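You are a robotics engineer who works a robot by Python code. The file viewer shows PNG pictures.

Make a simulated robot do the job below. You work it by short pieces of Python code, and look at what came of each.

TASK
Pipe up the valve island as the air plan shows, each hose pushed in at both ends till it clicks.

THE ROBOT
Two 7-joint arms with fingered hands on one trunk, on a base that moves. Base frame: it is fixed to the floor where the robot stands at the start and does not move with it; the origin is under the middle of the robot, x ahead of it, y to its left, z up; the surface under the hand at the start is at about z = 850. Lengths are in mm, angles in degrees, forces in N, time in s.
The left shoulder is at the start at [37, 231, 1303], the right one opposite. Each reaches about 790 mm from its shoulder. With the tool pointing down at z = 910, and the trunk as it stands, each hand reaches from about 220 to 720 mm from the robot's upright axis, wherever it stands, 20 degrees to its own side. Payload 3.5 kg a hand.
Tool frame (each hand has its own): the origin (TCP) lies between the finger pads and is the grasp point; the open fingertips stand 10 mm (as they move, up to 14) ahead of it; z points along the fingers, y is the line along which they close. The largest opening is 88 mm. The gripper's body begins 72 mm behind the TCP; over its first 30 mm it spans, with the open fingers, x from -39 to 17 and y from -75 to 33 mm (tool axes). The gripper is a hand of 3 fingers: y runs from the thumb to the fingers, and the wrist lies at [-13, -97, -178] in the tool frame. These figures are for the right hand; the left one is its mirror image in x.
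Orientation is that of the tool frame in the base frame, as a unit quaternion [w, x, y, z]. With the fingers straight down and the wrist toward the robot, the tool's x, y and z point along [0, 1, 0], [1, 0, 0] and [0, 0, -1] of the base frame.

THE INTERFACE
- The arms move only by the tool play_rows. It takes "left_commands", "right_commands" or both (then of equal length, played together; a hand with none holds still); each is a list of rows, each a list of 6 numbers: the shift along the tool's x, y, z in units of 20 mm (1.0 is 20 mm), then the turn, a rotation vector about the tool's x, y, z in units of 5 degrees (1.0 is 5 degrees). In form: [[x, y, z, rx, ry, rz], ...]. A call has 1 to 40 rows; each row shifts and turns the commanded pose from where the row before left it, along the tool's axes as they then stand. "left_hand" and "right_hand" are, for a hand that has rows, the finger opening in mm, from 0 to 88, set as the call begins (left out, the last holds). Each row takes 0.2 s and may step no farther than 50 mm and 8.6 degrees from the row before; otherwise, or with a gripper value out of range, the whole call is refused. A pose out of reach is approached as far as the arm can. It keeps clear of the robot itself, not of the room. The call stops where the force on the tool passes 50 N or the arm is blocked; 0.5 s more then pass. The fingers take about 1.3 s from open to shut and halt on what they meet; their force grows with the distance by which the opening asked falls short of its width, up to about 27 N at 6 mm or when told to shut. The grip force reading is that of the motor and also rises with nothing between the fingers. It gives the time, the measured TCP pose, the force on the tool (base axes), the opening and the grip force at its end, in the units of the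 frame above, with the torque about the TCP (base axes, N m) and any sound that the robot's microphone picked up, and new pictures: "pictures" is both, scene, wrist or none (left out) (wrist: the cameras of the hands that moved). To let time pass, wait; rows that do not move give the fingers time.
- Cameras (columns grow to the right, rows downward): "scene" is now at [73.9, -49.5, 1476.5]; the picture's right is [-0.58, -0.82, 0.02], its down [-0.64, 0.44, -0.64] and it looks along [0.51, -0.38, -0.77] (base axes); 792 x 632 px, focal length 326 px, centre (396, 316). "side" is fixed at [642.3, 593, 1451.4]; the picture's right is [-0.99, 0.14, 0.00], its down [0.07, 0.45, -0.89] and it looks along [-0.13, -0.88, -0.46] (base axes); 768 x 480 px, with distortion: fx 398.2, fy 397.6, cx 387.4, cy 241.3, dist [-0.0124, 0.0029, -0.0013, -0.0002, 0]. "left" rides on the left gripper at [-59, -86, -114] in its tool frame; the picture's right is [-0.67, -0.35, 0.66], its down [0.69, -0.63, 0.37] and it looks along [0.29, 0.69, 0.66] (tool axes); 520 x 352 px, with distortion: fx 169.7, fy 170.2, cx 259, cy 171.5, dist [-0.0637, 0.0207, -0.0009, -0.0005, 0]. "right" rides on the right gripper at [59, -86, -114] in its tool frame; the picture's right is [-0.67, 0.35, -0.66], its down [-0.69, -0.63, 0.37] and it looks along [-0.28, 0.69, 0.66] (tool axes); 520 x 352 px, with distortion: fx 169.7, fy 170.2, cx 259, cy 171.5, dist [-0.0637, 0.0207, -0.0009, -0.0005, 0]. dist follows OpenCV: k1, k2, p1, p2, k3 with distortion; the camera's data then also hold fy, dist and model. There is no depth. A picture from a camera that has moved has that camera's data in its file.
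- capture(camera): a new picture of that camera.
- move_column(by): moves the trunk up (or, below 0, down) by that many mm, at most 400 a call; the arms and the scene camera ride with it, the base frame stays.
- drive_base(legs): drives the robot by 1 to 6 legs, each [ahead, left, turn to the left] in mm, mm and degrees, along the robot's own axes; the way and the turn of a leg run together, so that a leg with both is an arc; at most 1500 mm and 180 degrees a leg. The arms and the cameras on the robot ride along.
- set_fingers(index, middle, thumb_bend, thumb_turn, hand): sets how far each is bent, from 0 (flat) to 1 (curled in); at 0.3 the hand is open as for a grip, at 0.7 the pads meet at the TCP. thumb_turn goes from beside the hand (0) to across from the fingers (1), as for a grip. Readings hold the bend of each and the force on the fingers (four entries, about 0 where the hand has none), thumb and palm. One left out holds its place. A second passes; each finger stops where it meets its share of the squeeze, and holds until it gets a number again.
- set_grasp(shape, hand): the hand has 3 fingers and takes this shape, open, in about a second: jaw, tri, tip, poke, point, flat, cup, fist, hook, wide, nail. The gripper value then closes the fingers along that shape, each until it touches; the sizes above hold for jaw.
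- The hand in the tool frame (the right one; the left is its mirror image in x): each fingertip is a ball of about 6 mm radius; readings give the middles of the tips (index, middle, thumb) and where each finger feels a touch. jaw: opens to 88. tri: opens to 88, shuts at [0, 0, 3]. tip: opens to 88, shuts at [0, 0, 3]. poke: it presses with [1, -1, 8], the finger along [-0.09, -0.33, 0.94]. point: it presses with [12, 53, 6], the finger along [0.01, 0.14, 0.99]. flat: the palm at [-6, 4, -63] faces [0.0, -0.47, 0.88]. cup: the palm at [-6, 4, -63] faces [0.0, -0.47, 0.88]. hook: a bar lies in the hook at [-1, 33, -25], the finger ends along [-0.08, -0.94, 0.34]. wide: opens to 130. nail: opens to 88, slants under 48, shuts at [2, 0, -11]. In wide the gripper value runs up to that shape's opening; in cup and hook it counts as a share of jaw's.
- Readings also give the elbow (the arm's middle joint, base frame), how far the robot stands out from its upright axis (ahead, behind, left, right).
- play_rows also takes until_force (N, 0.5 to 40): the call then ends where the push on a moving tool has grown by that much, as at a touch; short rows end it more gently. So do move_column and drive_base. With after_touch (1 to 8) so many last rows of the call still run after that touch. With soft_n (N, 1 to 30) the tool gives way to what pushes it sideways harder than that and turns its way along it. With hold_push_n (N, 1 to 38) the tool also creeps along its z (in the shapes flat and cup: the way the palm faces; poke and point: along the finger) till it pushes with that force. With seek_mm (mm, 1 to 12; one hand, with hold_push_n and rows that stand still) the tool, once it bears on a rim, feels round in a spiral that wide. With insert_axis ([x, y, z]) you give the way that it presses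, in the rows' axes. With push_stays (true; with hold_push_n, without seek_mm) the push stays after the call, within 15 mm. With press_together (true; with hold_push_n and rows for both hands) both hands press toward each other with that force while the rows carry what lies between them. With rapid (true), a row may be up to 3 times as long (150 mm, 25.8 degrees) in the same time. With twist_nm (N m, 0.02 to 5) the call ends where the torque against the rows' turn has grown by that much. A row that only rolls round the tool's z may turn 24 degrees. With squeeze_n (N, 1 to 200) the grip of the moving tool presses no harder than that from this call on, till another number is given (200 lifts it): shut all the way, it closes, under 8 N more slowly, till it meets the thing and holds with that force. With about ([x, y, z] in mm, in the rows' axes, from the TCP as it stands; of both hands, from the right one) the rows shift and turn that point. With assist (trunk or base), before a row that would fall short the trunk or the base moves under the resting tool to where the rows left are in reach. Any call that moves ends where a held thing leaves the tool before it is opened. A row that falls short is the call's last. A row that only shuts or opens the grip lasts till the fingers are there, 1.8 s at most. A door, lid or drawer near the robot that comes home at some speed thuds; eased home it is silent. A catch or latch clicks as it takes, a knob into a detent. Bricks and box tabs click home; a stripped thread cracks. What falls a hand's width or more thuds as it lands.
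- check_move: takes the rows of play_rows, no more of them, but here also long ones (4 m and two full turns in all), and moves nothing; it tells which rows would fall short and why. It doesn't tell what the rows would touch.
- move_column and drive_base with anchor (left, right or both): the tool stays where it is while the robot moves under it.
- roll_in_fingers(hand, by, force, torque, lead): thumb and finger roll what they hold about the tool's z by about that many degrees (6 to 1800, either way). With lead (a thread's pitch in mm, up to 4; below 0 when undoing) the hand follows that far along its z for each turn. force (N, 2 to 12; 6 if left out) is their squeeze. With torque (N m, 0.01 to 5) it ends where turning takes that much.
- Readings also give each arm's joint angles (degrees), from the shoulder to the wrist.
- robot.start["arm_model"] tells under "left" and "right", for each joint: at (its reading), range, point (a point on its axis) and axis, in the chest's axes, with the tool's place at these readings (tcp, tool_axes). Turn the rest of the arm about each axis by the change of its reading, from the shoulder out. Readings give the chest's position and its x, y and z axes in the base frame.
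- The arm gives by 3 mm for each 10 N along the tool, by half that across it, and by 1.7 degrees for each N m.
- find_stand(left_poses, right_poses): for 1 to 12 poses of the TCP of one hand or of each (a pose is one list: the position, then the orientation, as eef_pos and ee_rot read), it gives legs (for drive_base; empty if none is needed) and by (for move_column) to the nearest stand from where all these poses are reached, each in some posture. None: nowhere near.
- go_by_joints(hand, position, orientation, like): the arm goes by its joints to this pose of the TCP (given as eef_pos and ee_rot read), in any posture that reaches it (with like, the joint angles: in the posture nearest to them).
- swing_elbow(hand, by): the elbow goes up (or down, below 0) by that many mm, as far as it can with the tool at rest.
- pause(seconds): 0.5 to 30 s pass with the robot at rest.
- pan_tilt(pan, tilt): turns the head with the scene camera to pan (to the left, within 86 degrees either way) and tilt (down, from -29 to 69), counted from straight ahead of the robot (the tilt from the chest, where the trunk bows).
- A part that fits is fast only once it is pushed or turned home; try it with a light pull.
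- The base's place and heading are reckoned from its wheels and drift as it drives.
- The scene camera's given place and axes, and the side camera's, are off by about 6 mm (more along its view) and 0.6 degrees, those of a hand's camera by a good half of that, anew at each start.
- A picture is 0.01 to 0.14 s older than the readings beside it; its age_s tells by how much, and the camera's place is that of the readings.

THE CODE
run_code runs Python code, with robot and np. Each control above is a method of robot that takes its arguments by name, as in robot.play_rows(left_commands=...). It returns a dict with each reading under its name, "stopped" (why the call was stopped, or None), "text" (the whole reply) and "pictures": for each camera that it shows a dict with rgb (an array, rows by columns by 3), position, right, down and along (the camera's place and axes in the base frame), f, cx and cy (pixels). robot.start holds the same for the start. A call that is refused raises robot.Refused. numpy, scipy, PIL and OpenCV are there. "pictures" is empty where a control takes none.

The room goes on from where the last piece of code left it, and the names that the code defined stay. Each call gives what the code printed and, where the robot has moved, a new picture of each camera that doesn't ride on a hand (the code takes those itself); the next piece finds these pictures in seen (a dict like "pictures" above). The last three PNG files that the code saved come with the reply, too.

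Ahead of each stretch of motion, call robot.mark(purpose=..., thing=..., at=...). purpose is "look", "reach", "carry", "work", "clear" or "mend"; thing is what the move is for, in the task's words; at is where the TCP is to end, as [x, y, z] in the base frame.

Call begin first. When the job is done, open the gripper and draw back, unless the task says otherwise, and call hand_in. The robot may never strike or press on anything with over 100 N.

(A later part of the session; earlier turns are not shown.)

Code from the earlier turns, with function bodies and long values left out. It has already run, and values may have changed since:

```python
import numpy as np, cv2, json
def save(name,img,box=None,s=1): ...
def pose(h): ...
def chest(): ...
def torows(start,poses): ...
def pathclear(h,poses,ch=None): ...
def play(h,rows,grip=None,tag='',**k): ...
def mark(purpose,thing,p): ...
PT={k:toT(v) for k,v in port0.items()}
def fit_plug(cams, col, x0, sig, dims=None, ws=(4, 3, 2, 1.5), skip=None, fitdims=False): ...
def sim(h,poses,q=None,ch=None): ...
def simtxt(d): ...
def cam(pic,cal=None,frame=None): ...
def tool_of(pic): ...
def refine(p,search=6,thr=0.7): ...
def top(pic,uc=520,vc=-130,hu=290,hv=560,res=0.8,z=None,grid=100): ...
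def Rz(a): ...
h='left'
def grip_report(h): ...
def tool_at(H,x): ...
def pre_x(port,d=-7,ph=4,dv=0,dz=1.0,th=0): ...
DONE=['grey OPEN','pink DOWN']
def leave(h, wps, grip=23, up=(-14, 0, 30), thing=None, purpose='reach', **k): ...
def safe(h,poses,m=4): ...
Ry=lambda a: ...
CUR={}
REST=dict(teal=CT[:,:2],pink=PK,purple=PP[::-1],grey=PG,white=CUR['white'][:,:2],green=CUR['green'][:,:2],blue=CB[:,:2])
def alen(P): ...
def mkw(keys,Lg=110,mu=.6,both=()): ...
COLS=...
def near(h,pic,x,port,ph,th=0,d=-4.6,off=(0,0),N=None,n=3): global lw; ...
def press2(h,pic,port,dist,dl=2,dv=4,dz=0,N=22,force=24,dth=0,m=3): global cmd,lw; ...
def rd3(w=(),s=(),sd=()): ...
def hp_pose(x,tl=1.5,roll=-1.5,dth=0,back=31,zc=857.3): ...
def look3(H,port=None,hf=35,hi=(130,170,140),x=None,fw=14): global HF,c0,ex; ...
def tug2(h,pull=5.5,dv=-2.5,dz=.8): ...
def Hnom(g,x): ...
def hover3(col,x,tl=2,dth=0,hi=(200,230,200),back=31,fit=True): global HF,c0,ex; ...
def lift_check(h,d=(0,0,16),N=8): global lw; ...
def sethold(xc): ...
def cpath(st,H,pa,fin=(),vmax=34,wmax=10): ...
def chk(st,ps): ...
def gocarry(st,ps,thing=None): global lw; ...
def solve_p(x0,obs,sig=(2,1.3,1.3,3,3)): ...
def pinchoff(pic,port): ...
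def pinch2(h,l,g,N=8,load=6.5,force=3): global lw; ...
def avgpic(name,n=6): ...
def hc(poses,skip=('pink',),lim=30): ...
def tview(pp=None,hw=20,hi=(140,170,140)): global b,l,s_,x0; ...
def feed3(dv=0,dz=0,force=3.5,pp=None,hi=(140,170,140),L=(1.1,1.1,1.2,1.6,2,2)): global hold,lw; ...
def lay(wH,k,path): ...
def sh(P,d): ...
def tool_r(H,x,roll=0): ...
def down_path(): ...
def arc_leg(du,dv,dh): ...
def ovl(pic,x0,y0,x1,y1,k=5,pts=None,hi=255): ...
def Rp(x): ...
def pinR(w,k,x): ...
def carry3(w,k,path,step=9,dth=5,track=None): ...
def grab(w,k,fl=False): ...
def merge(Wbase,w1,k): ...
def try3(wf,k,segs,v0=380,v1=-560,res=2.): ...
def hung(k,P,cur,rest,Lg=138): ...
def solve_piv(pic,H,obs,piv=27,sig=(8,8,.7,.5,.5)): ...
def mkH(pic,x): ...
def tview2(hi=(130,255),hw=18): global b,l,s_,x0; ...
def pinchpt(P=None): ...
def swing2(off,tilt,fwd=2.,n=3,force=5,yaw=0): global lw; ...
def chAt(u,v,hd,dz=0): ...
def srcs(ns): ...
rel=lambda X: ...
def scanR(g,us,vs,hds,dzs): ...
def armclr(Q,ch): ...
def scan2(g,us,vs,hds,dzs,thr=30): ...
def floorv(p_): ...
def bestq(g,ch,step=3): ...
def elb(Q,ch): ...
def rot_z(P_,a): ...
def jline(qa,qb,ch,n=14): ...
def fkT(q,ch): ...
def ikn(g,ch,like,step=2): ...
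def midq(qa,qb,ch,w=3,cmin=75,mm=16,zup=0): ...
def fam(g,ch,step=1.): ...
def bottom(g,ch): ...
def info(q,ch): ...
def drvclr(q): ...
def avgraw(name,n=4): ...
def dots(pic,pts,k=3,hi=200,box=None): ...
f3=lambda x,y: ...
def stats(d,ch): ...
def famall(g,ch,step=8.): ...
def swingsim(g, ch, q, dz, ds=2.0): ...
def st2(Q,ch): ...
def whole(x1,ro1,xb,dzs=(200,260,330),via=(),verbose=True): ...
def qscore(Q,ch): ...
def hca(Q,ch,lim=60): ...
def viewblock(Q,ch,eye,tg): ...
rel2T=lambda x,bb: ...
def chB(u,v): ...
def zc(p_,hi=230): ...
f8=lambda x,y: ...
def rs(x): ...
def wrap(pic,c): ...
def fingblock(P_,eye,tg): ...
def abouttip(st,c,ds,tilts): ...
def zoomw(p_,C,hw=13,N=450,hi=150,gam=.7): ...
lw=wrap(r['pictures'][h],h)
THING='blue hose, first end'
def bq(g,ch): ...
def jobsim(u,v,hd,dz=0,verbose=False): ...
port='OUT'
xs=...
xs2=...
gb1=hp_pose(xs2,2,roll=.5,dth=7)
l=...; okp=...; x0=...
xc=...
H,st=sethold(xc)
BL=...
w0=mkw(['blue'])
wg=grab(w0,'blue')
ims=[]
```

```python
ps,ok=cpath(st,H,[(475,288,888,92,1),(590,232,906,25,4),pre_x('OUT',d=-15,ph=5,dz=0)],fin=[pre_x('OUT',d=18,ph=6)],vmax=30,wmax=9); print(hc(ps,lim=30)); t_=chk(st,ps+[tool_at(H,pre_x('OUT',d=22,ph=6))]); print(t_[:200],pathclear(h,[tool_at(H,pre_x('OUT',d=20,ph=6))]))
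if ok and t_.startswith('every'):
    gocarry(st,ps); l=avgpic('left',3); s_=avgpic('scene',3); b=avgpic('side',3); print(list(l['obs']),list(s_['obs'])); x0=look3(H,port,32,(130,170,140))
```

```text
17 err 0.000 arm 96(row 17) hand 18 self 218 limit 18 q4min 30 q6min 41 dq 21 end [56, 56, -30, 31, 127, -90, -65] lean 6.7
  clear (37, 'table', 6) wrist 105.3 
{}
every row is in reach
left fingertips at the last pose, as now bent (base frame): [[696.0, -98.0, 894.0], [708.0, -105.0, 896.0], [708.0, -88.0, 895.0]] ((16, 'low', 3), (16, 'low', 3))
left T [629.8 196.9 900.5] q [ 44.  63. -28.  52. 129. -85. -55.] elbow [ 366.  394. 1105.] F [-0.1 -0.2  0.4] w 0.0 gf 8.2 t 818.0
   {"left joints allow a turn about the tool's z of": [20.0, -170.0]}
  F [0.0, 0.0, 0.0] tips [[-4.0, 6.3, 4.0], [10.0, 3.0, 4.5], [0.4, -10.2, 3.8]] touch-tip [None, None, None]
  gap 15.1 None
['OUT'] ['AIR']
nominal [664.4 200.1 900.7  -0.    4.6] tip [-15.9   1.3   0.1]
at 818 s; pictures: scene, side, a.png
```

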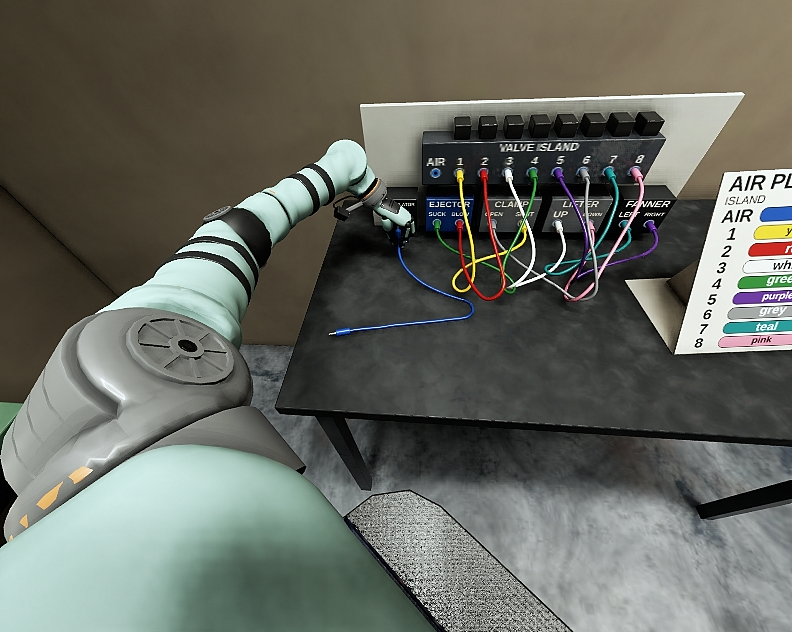

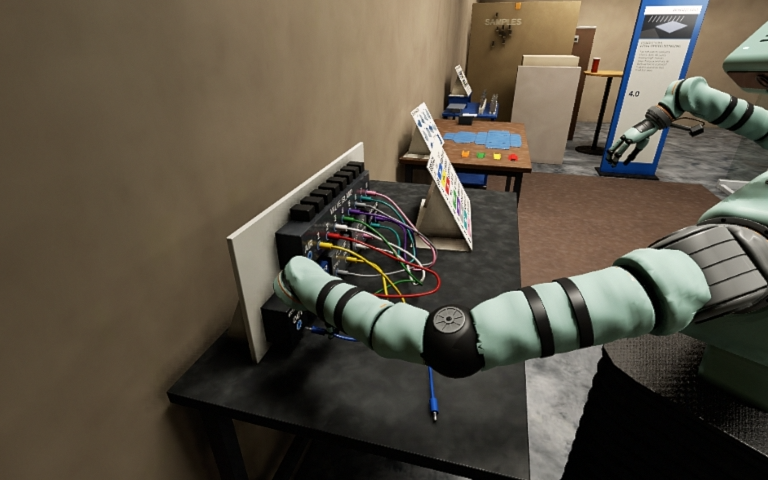

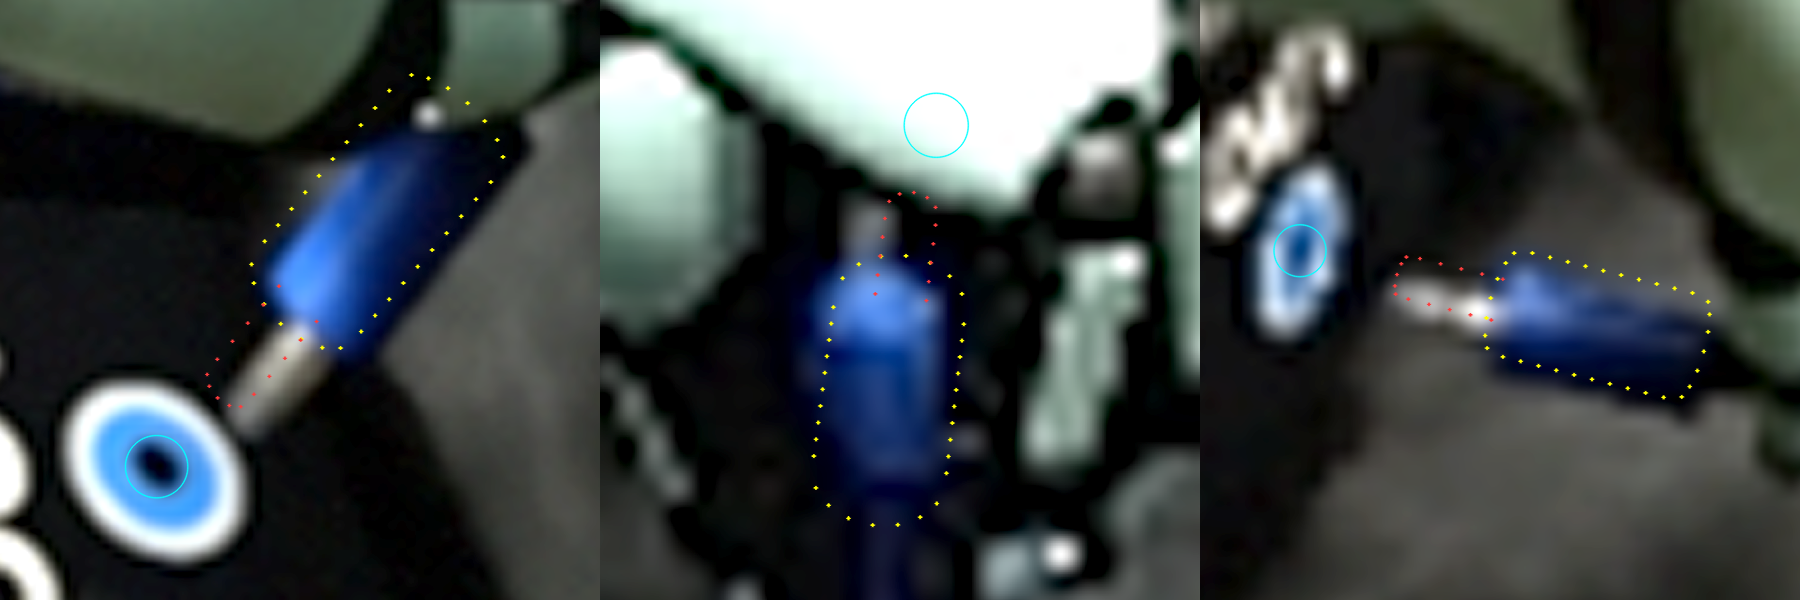

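```python
xp_=solve_p(x0,rd3(w=[('pt',238,416,28,.5),('pt',301,336,13,.5)],s=[('ln',872,225,.6),('ln',877,320,.6),('ln',884,450,.8)],sd=[('pt',1389,292,28,.8),('pt',1495,318,13,.8),('ln',1680,365,1.)]),sig=(2.5,2.5,2,5,4))
mark('work',THING,pose(h)[0]+[30,0,0]); H=near(h,l,xp_,port,4,1,d=-4); tview(['OUT'],hi=(140,170,140))
```

```text
x [665.9 201.8 900.    4.1   5.8] d [ 1.5  1.8 -0.7  4.1  1.2] res [-1.1  1.5  2.1 -2.8 -0.9  0.3  1.6 -1.3  0.  -1.1 -0.5 -1.2] tip [-14.5   5.1  -0. ]
  clear (35, 'low', 3) wrist 95.9 
left T [641.4 193.4 900.9] q [ 51.  59. -29.  40. 130. -93. -60.] elbow [ 382.  364. 1111.] F [-0.8  0.3 -0.5] w 0.0 gf 8.3 t 819.0
   {"left joints allow a turn about the tool's z of": [10.0, -180.0]}
  F [0.1, 0.0, 0.0] tips [[-4.0, 6.3, 4.0], [10.0, 3.0, 4.5], [0.4, -10.2, 3.8]] touch-tip [None, None, None]
model tip [-2.7 -0.5 -1.1] [1.5 4.3]
at 819 s; pictures: scene, side, b.png
```

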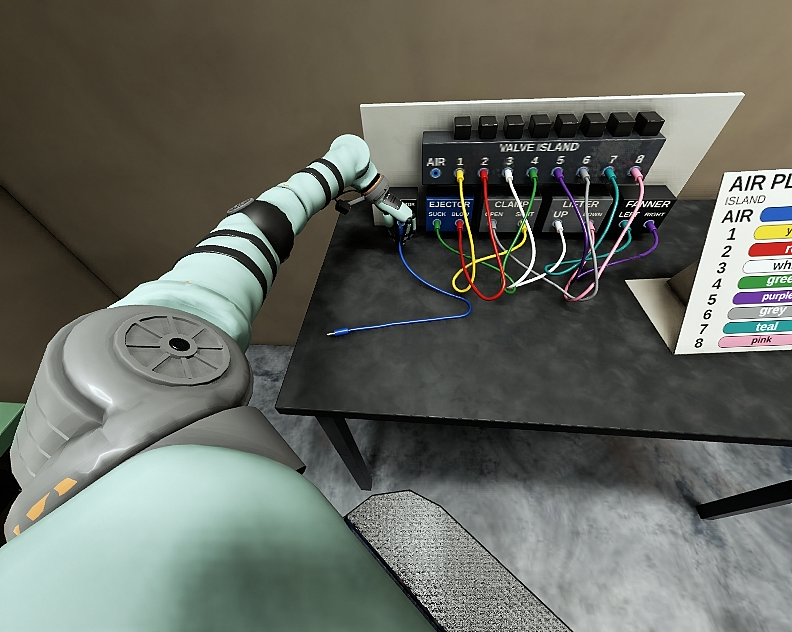

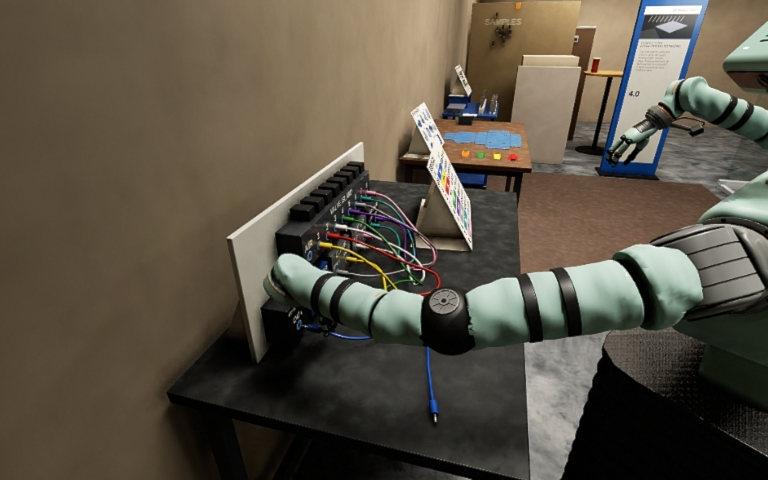

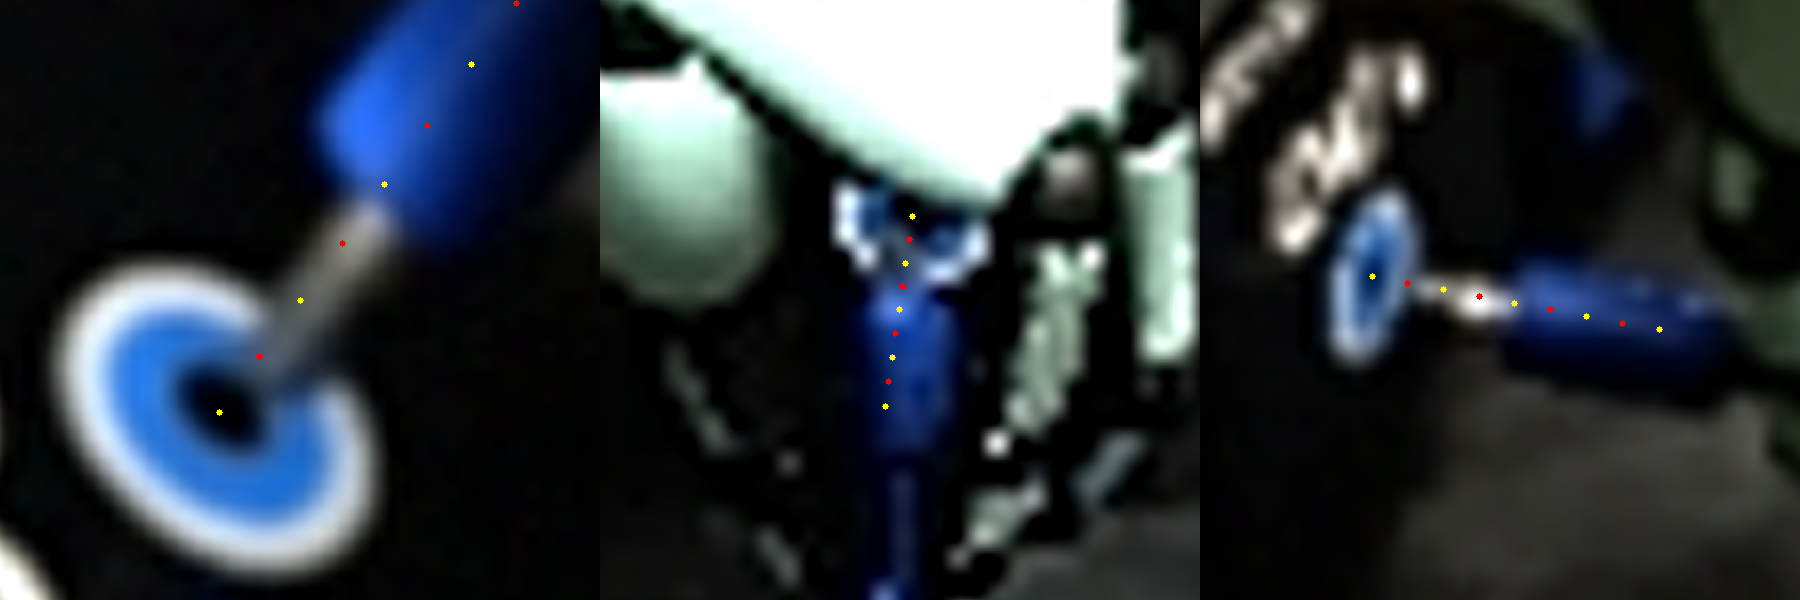

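```python
feed3(-0.7,0.5,pp=['OUT'],hi=(140,170,140),L=(1.3,1.2,1.2,1.4,1.8,2,1.5)); o=pinchoff(l,port)
```

```text
left T [652.1 194.  901.7] q [ 56.  56. -30.  30. 130. -96. -63.] elbow [ 382.  338. 1117.] F [-3.  -0.2 -1.1] w 0.0 gf 7.6 t 821.4
  STOPPED stopped in row 8 (left hand): the force on the tool changed by as much as was asked; the commanded pose now lies on the row's line, as far along as the tool got
   {"left joints allow a turn about the tool's z of": [0.0, -190.0], 'stopped in row 8 (left hand)': "the force on the tool changed by as much as was asked; the commanded pose now lies on the row's line, as far along as the tool got"}
  F [0.0, 0.0, 0.0] tips [[-4.0, 6.3, 4.0], [10.0, 3.0, 4.5], [0.4, -10.2, 3.8]] touch-tip [None, None, None]
model tip [ 7.2 -1.1 -0.2] [1.4 4.3]
pinch-port [-54.4  -3.2  -4.9] axis in tool [ 1.  -0.2  0.1]
at 821 s; pictures: scene, side, b.png
```

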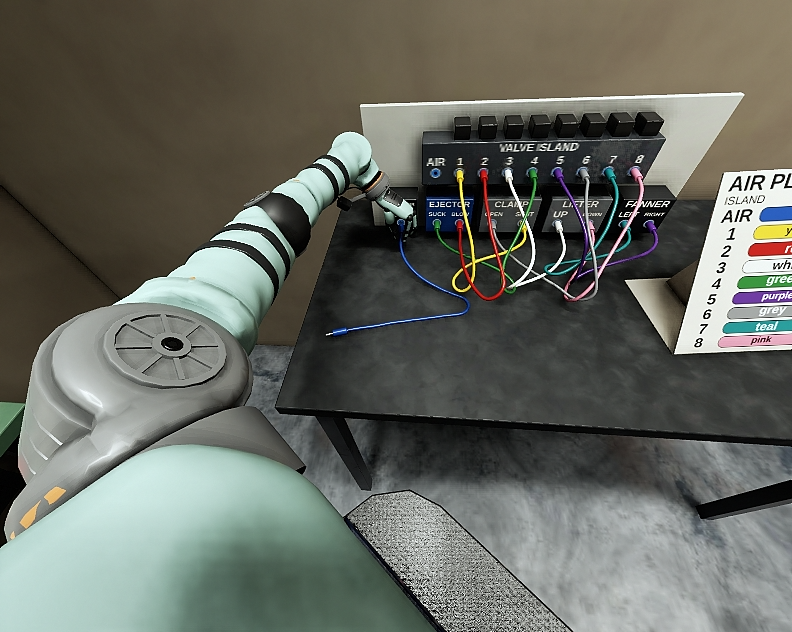

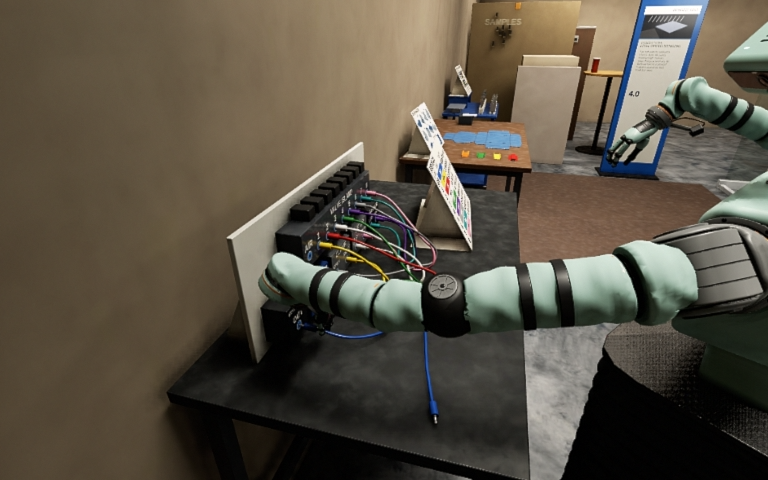

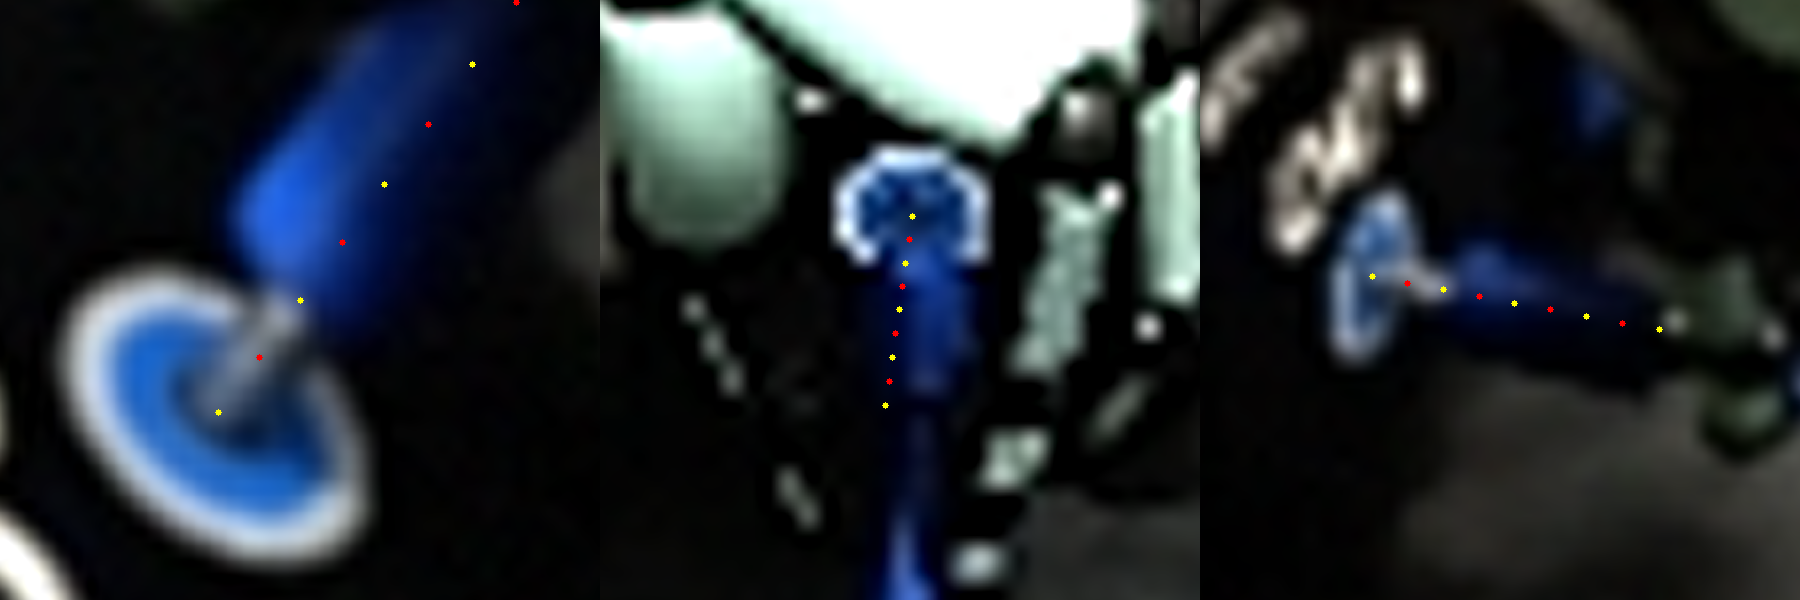

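```python
st,ps=swing2((3.6,3.0),3.5,fwd=2.0,n=3,yaw=2); r=play(h,torows(st,ps),until_force=6,pictures='wrist'); lw=wrap(r['pictures'][h],h); grip_report(h); l=lw; refine(l); o=pinchoff(l,port)
st=pose(h); t_=chk(st,[(st[0]+[20,0,0],Ry(1.5)@st[1])]); print(t_[:60])
if abs(o[1])<2.2 and -5<o[2]<0.5 and t_.startswith('every'):
    hd=press2(h,l,port,19,dl=1.5,dv=1,dz=.3,N=27,force=20,m=2)
tview(['OUT'],hw=24,hi=(140,170,140))
```

```text
wrist 101.5 {}
left T [652.8 198.  905.3] q [ 50.  60. -28.  41. 128. -89. -61.] elbow [ 376.  367. 1112.] F [-4.8 -0.4 -0.7] w 0.0 gf 7.8 t 822.5
   {"left joints allow a turn about the tool's z of": [10.0, -200.0]}
  F [0.1, 0.0, 0.0] tips [[-4.0, 6.3, 4.0], [10.0, 3.7, 4.3], [0.4, -10.2, 3.8]] touch-tip [None, None, None]
pinch-port [-53.6   0.4  -1.8] axis in tool [ 1.  -0.1  0.1]
every row is in reach
left fingertips at the last pose, as n
  lean + 1.5 wrist 96.7 (17, 'low', 3)
left T [666.8 195.5 905.8] q [ 57.  56. -29.  29. 127. -91. -67.] elbow [ 384.  338. 1120.] F [-14.5  -2.2   0.3] w 0.0 gf 27.2 t 825.1
  STOPPED stopped in row 7 (left hand): the force on the tool changed by as much as was asked; the commanded pose now lies on the row's line, as far along as the tool got
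   {'left_touch': [None, [13.4, 0.7, 5.7], None], "left joints allow a turn about the tool's z of": [0.0, -50.0], 'heard': 'snap', 'stopped in row 7 (left hand)': "the force on the tool changed by as much as was asked; the commanded pose now lies on the row's line, as far along as the tool got"}
  F [0.0, 5.1, 0.0] tips [[-6.2, 6.3, 4.7], [8.8, 2.3, 2.4], [-2.1, -8.2, 4.1]] touch-tip [None, [4.6, -1.6, 3.3], None]
heard snap F [-14.5  -2.2   0.3] M [-20.  90. -30.] moved [14.4 -1.4  1. ]
model tip [21.7  2.2  9.1] [2.8 8.4]
at 825 s; pictures: scene, side, b.png
```

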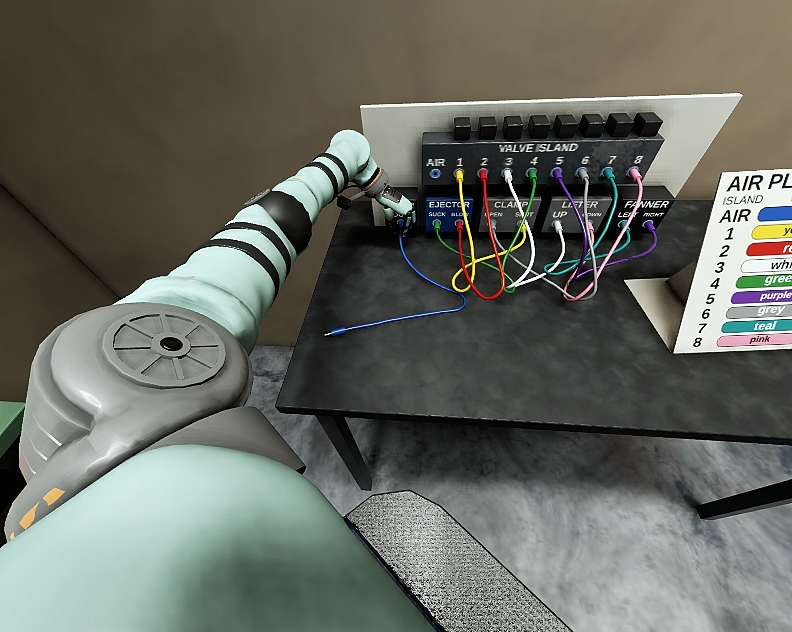

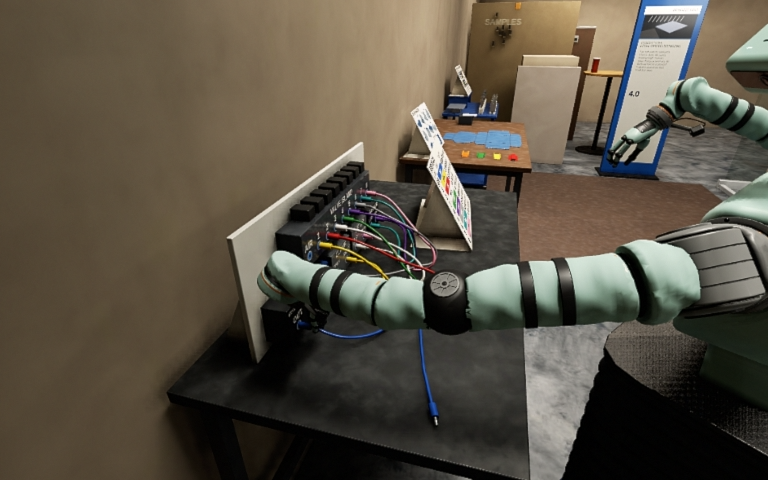

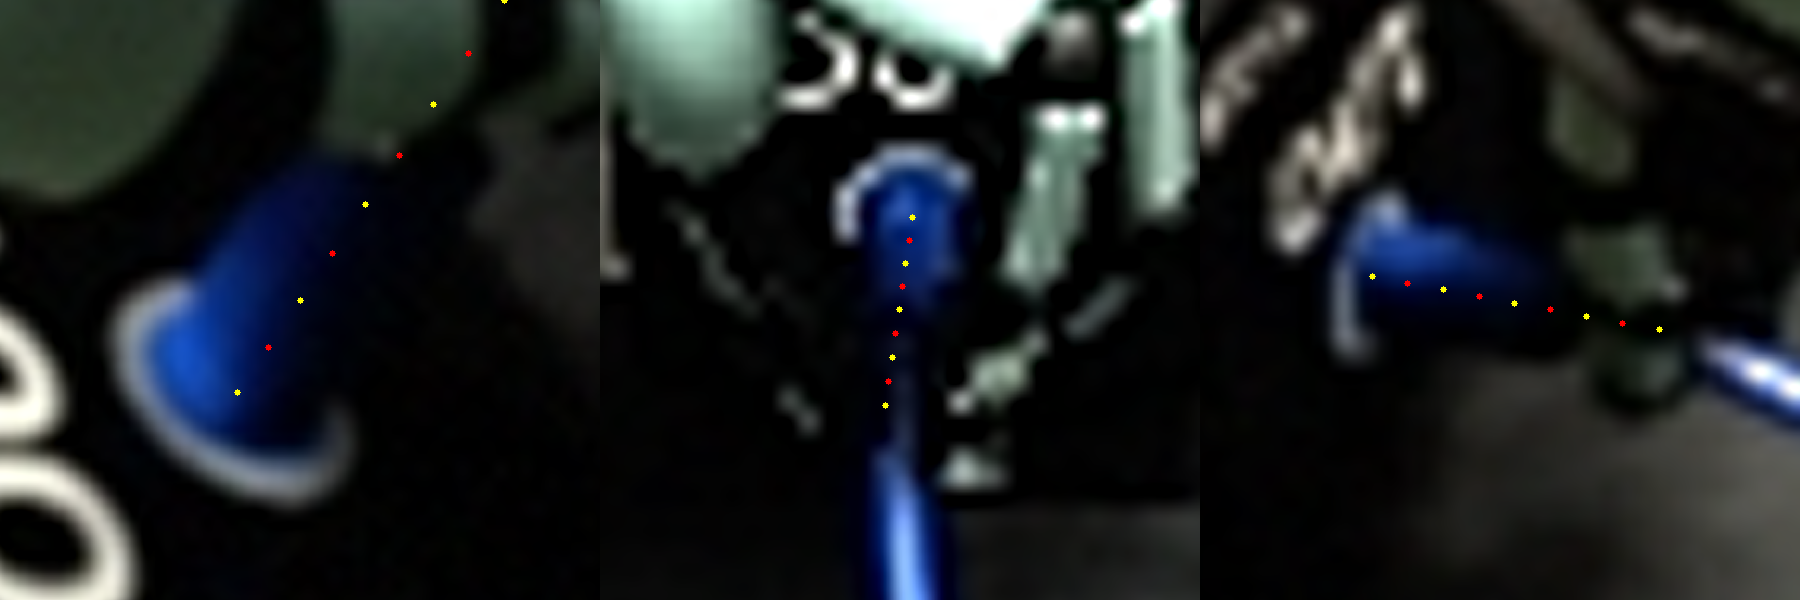

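```python
F=tug2(h,pull=4.5,dv=-1.2,dz=.3); l=lw; s_=avgpic('scene',3); b=avgpic('side',3)
xb2=np.array(fit_plug([cam(s_)],'blue',[402,293,857.3,110,0],(8,8,.05,6,.1))[:5]); print(xb2.round(1))
save('a.png',zoomw(l,PT[port]+[-10,0,0],hw=24,N=500)[0]); save('b.png',top(s_,uc=530,vc=150,hu=200,hv=260,res=.5,z=857,grid=50))
gb2=hp_pose(xb2,2,roll=.5,dth=5); hv2=sh(gb2,[0,0,22]); st=pose(h); ch_=chest()
rows,ps,ok=leave(h,[(st[0]+[-60,25,60],Rz(8)@st[1]),(hv2[0]+[45,-10,75],Rz(-25)@hv2[1]),hv2],up=(-10,0,22),wmax=9,ease=(3,3)); d=sim(h,ps+[gb2]); print(len(ps),simtxt(d),st2(d['Q'],ch_),d['Q'][::3].round().astype(int).tolist()); print(chk(st,ps+[gb2])[:300])
```

```text
left T [659.4 196.8 904.5] q [ 50.  61. -28.  42. 127. -87. -62.] elbow [ 379.  372. 1111.] F [11.9 -0.2  1.4] w 0.0 gf 26.7 t 826.0
   {'left_mean force': [8.21, -5.54, 1.73], 'right_mean force': [-0.38, 0.4, 0.14], "left joints allow a turn about the tool's z of": [10.0, -50.0]}
  pull [ 9.8 -1.6  1.7] None
[401.  303.4 857.3 110.6  -0. ]
19 rows;  | err 0.000 arm 108(row 0) hand 31 self 175 limit 7 q4min 44 q6min 37 dq 21 end [13, 84, -35, 136, 74, -117, 158] (32, 'low', 3)
19 err 0.000 arm 108(row 0) hand 21 self 175 limit 7 q4min 44 q6min 37 dq 21 end [12, 81, -37, 133, 69, -116, 157] (7, 108, 21, 175) [[49, 61, -28, 45, 127, -86, -60], [31, 79, -23, 79, 126, -71, -40], [16, 96, -24, 102, 106, -43, -4], [9, 106, -25, 118, 71, -41, 57], [7, 108, -23, 130, 64, -64, 102], [11, 93, -28, 136, 71, -100, 139], [13, 84, -35, 136, 74, -117, 158]]
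every row is in reach
left fingertips at the last pose, as now bent (base frame): [[505.0, 79.0, 856.0], [501.0, 95.0, 858.0], [490.0, 84.0, 858.0]]
at 826 s; pictures: scene, side, a.png, b.png
```

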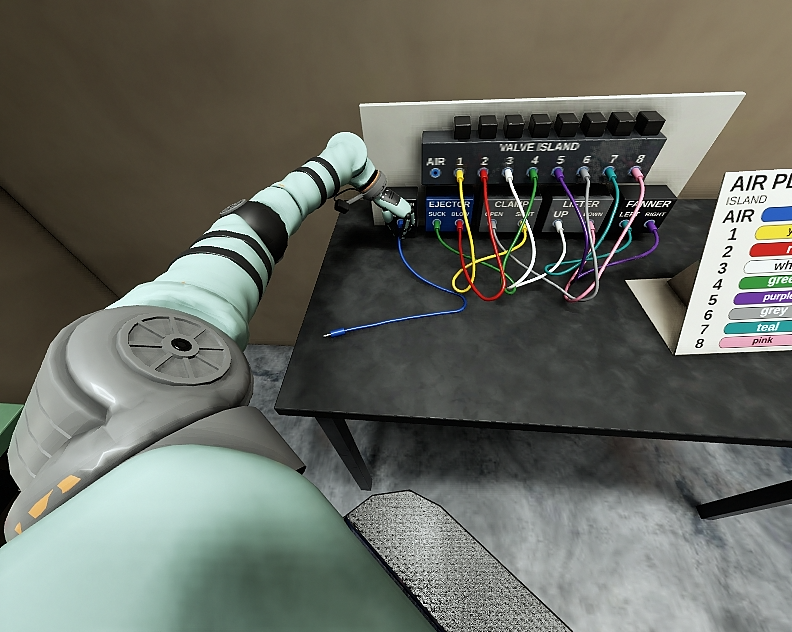

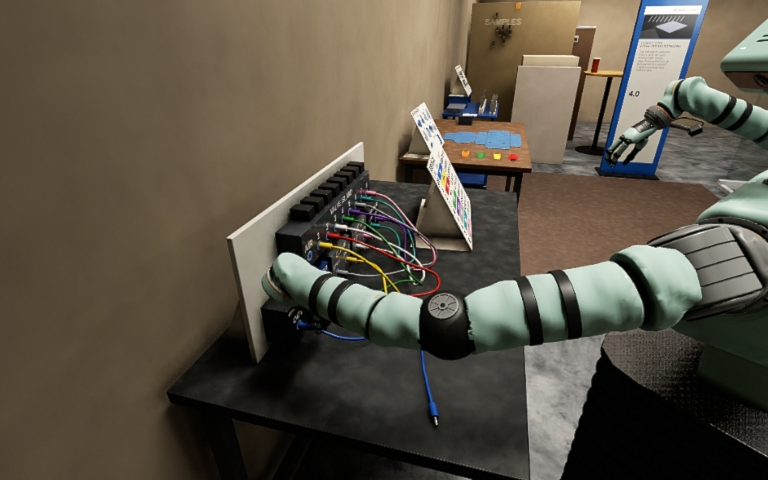

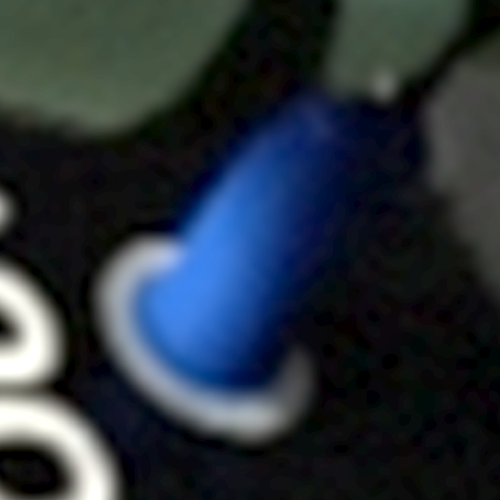

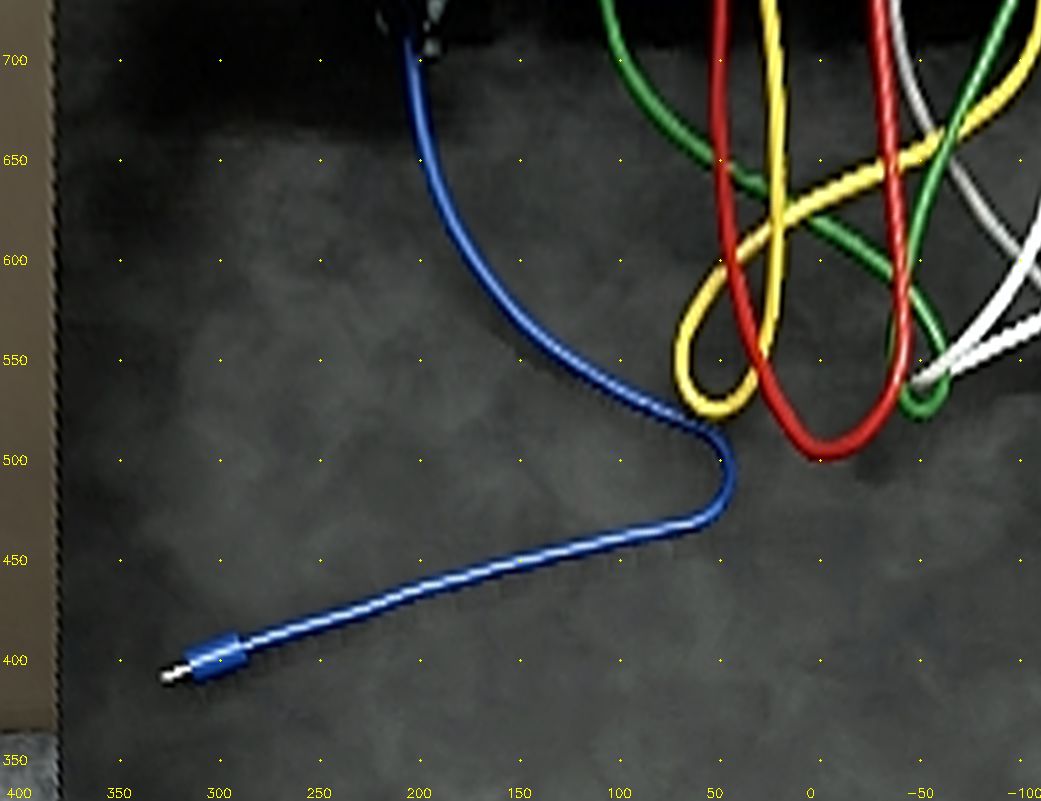

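```python
DONE.append('blue OUT'); THING='blue hose, second end'; port='AIR'
if safe(h,ps):
    mark('reach',THING,gb2[0]); r=play(h,rows,grip=20,rapid=True); l=avgpic('left',2); s_=avgpic('scene',3); b=avgpic('side',3)
    xs=hover3('blue',xb2,2,6,hi=(170,190,170)); print(tool_of(l)[0].round(1),pose(h)[0].round(1),hv2[0].round(1))
```

```text
clear (32, 'low', 3) wrist 102.3 
left T [410.7 276.4 882.2] q [  12.   84.  -33.  136.   74. -117.  158.] elbow [ 298.  514. 1148.] F [-0.3 -0.  -0.5] w 21.2 gf 0.0 t 832.4
   {"left joints allow a turn about the tool's z of": [170.0, -10.0]}
scene fit [401.1 302.9 857.3 111.2  -0. ]
  hose 35 [411.8 269.5 858.6] side offset 2.1
  hose 50 [417.1 255.5 857.4] side offset 2.2
[410.9 276.1 882.4] [410.7 276.4 882.2] [414.2 275.3 882.9]
at 832 s; pictures: scene, side, a.png
```

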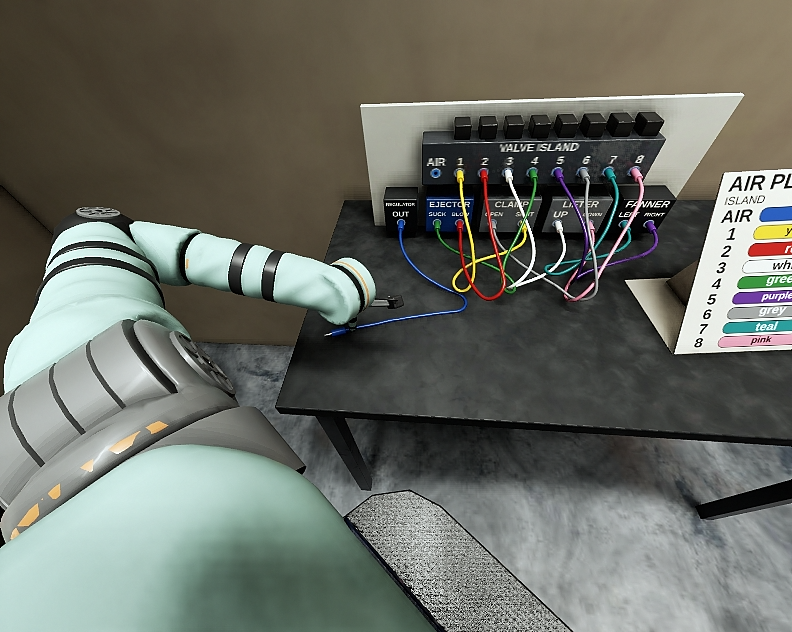

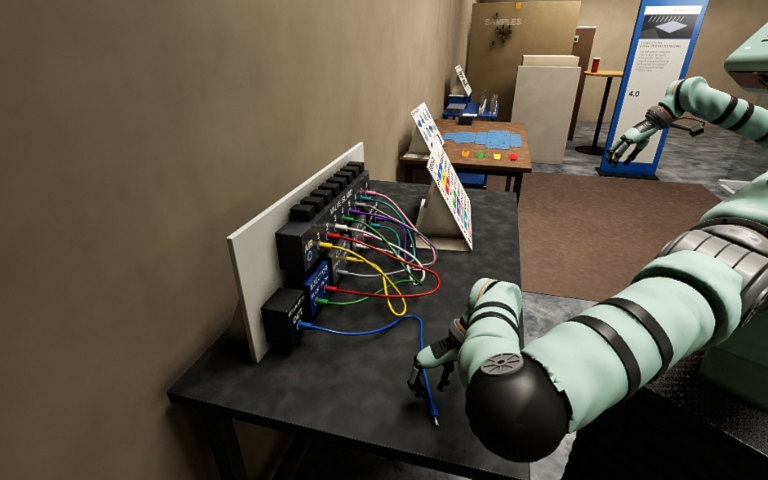

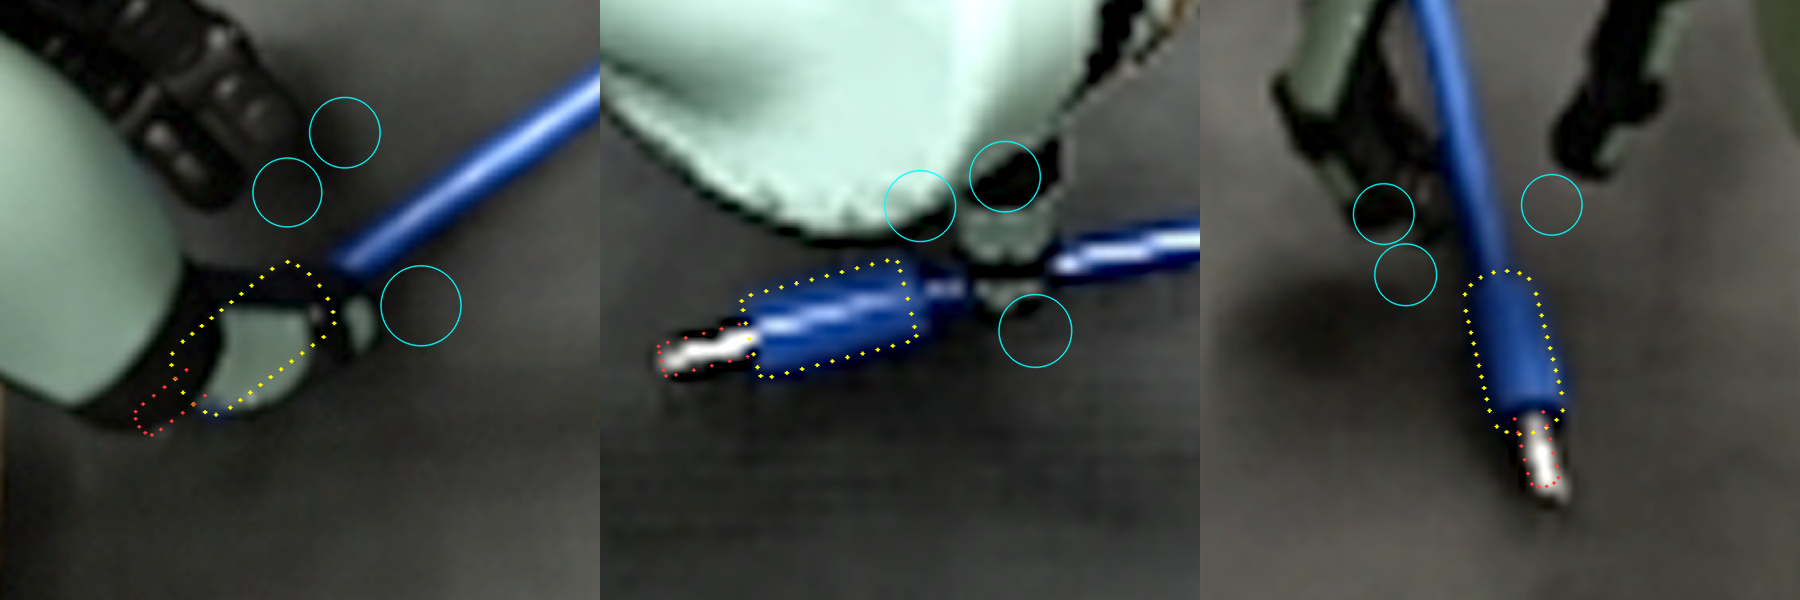

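```python
xs2=solve_p(xs,rd3(w=[('ln',370,250,.6)],s=[('pt',662,360,28,.8),('pt',755,338,13,.8),('ln',1070,263,.8)],sd=[('pt',1549,490,28,1.),('ln',1493,230,.8)]),sig=(2,2,.2,3,.3))
gb2=hp_pose(xs2,2,roll=.5,dth=6); okp=pinch2(h,l,gb2); print(okp)
if okp:
    H=Hnom(pose(h),xs2); mark('carry',THING,PT['AIR']+[-70,0,0]); okp=lift_check(h,(6,0,17)); l=lw; s_=avgpic('scene',3); b=avgpic('side',3); x0=look3(H,None,40,(150,190,150),fw=0)
```

```text
x [400.3 303.1 857.3 110.2  -0.1] d [-0.8  0.2 -0.  -1.  -0.1] res [ 0.7 -0.4  0.5 -1.1  0.5  0.  -0.8 -2.3 -1.1] tip [-317.5  210.7 -170.8]
left T [412.5 275.3 860.2] q [  12.   81.  -36.  133.   69. -116.  157.] elbow [ 297.  513. 1125.] F [ 0.3 -0.1  1.2] w 21.2 gf 0.0 t 835.1
  STOPPED stopped in row 10 (left hand): the force on the tool changed by as much as was asked; the commanded pose now lies on the row's line, as far along as the tool got
   {'left_touch': [[-8.0, 17.3, 9.7], None, None], "left joints allow a turn about the tool's z of": [80.0, -10.0], 'stopped in row 10 (left hand)': "the force on the tool changed by as much as was asked; the commanded pose now lies on the row's line, as far along as the tool got"}
  F [1.4, 0.0, 0.0] tips [[-4.7, 16.3, 2.3], [10.4, 16.2, 2.9], [0.2, -17.0, 1.6]] touch-tip [[-3.3, 1.0, 7.4], None, None]
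  off [-0.8  0.2 -0.7]
left T [412.1 274.7 861.1] q [  12.   81.  -36.  133.   69. -116.  157.] elbow [ 299.  515. 1124.] F [0.4 0.8 5.9] w 0.0 gf 8.0 t 836.4
   {'left_mean force': [1.54, 0.42, 5.2], 'left_touch': [None, [6.3, 1.9, 10.7], [-2.9, -15.7, 11.2]], 'right_mean force': [-0.14, 0.18, -0.09], "left joints allow a turn about the tool's z of": [80.0, -10.0]}
  F [0.1, 2.3, 2.7] tips [[-6.4, 2.8, 4.3], [10.2, 2.7, 4.1], [-0.2, -11.9, 3.8]] touch-tip [None, [-3.9, -0.8, 6.6], [-2.7, -3.8, 7.4]]
  dz -1.8 gap 14.7 tip heights [5.6, 6.3, 6.4] Fz 5.2 bend [0.68, 0.71, 0.69, 1.0]
True
left T [417.8 275.  876.8] q [  12.   83.  -34.  134.   72. -116.  156.] elbow [ 301.  516. 1139.] F [-0.6 -0.7 -0.1] w 0.0 gf 8.5 t 837.5
   {"left joints allow a turn about the tool's z of": [70.0, -10.0]}
  F [0.0, 0.0, 0.0] tips [[-4.0, 3.8, 3.9], [8.7, 1.5, 4.0], [0.0, -11.9, 3.9]] touch-tip [None, None, None]
  gap 14.7
nominal [400.1 300.8 872.5 121.1   1.1] tip
at 838 s; pictures: scene, side, a.png
```

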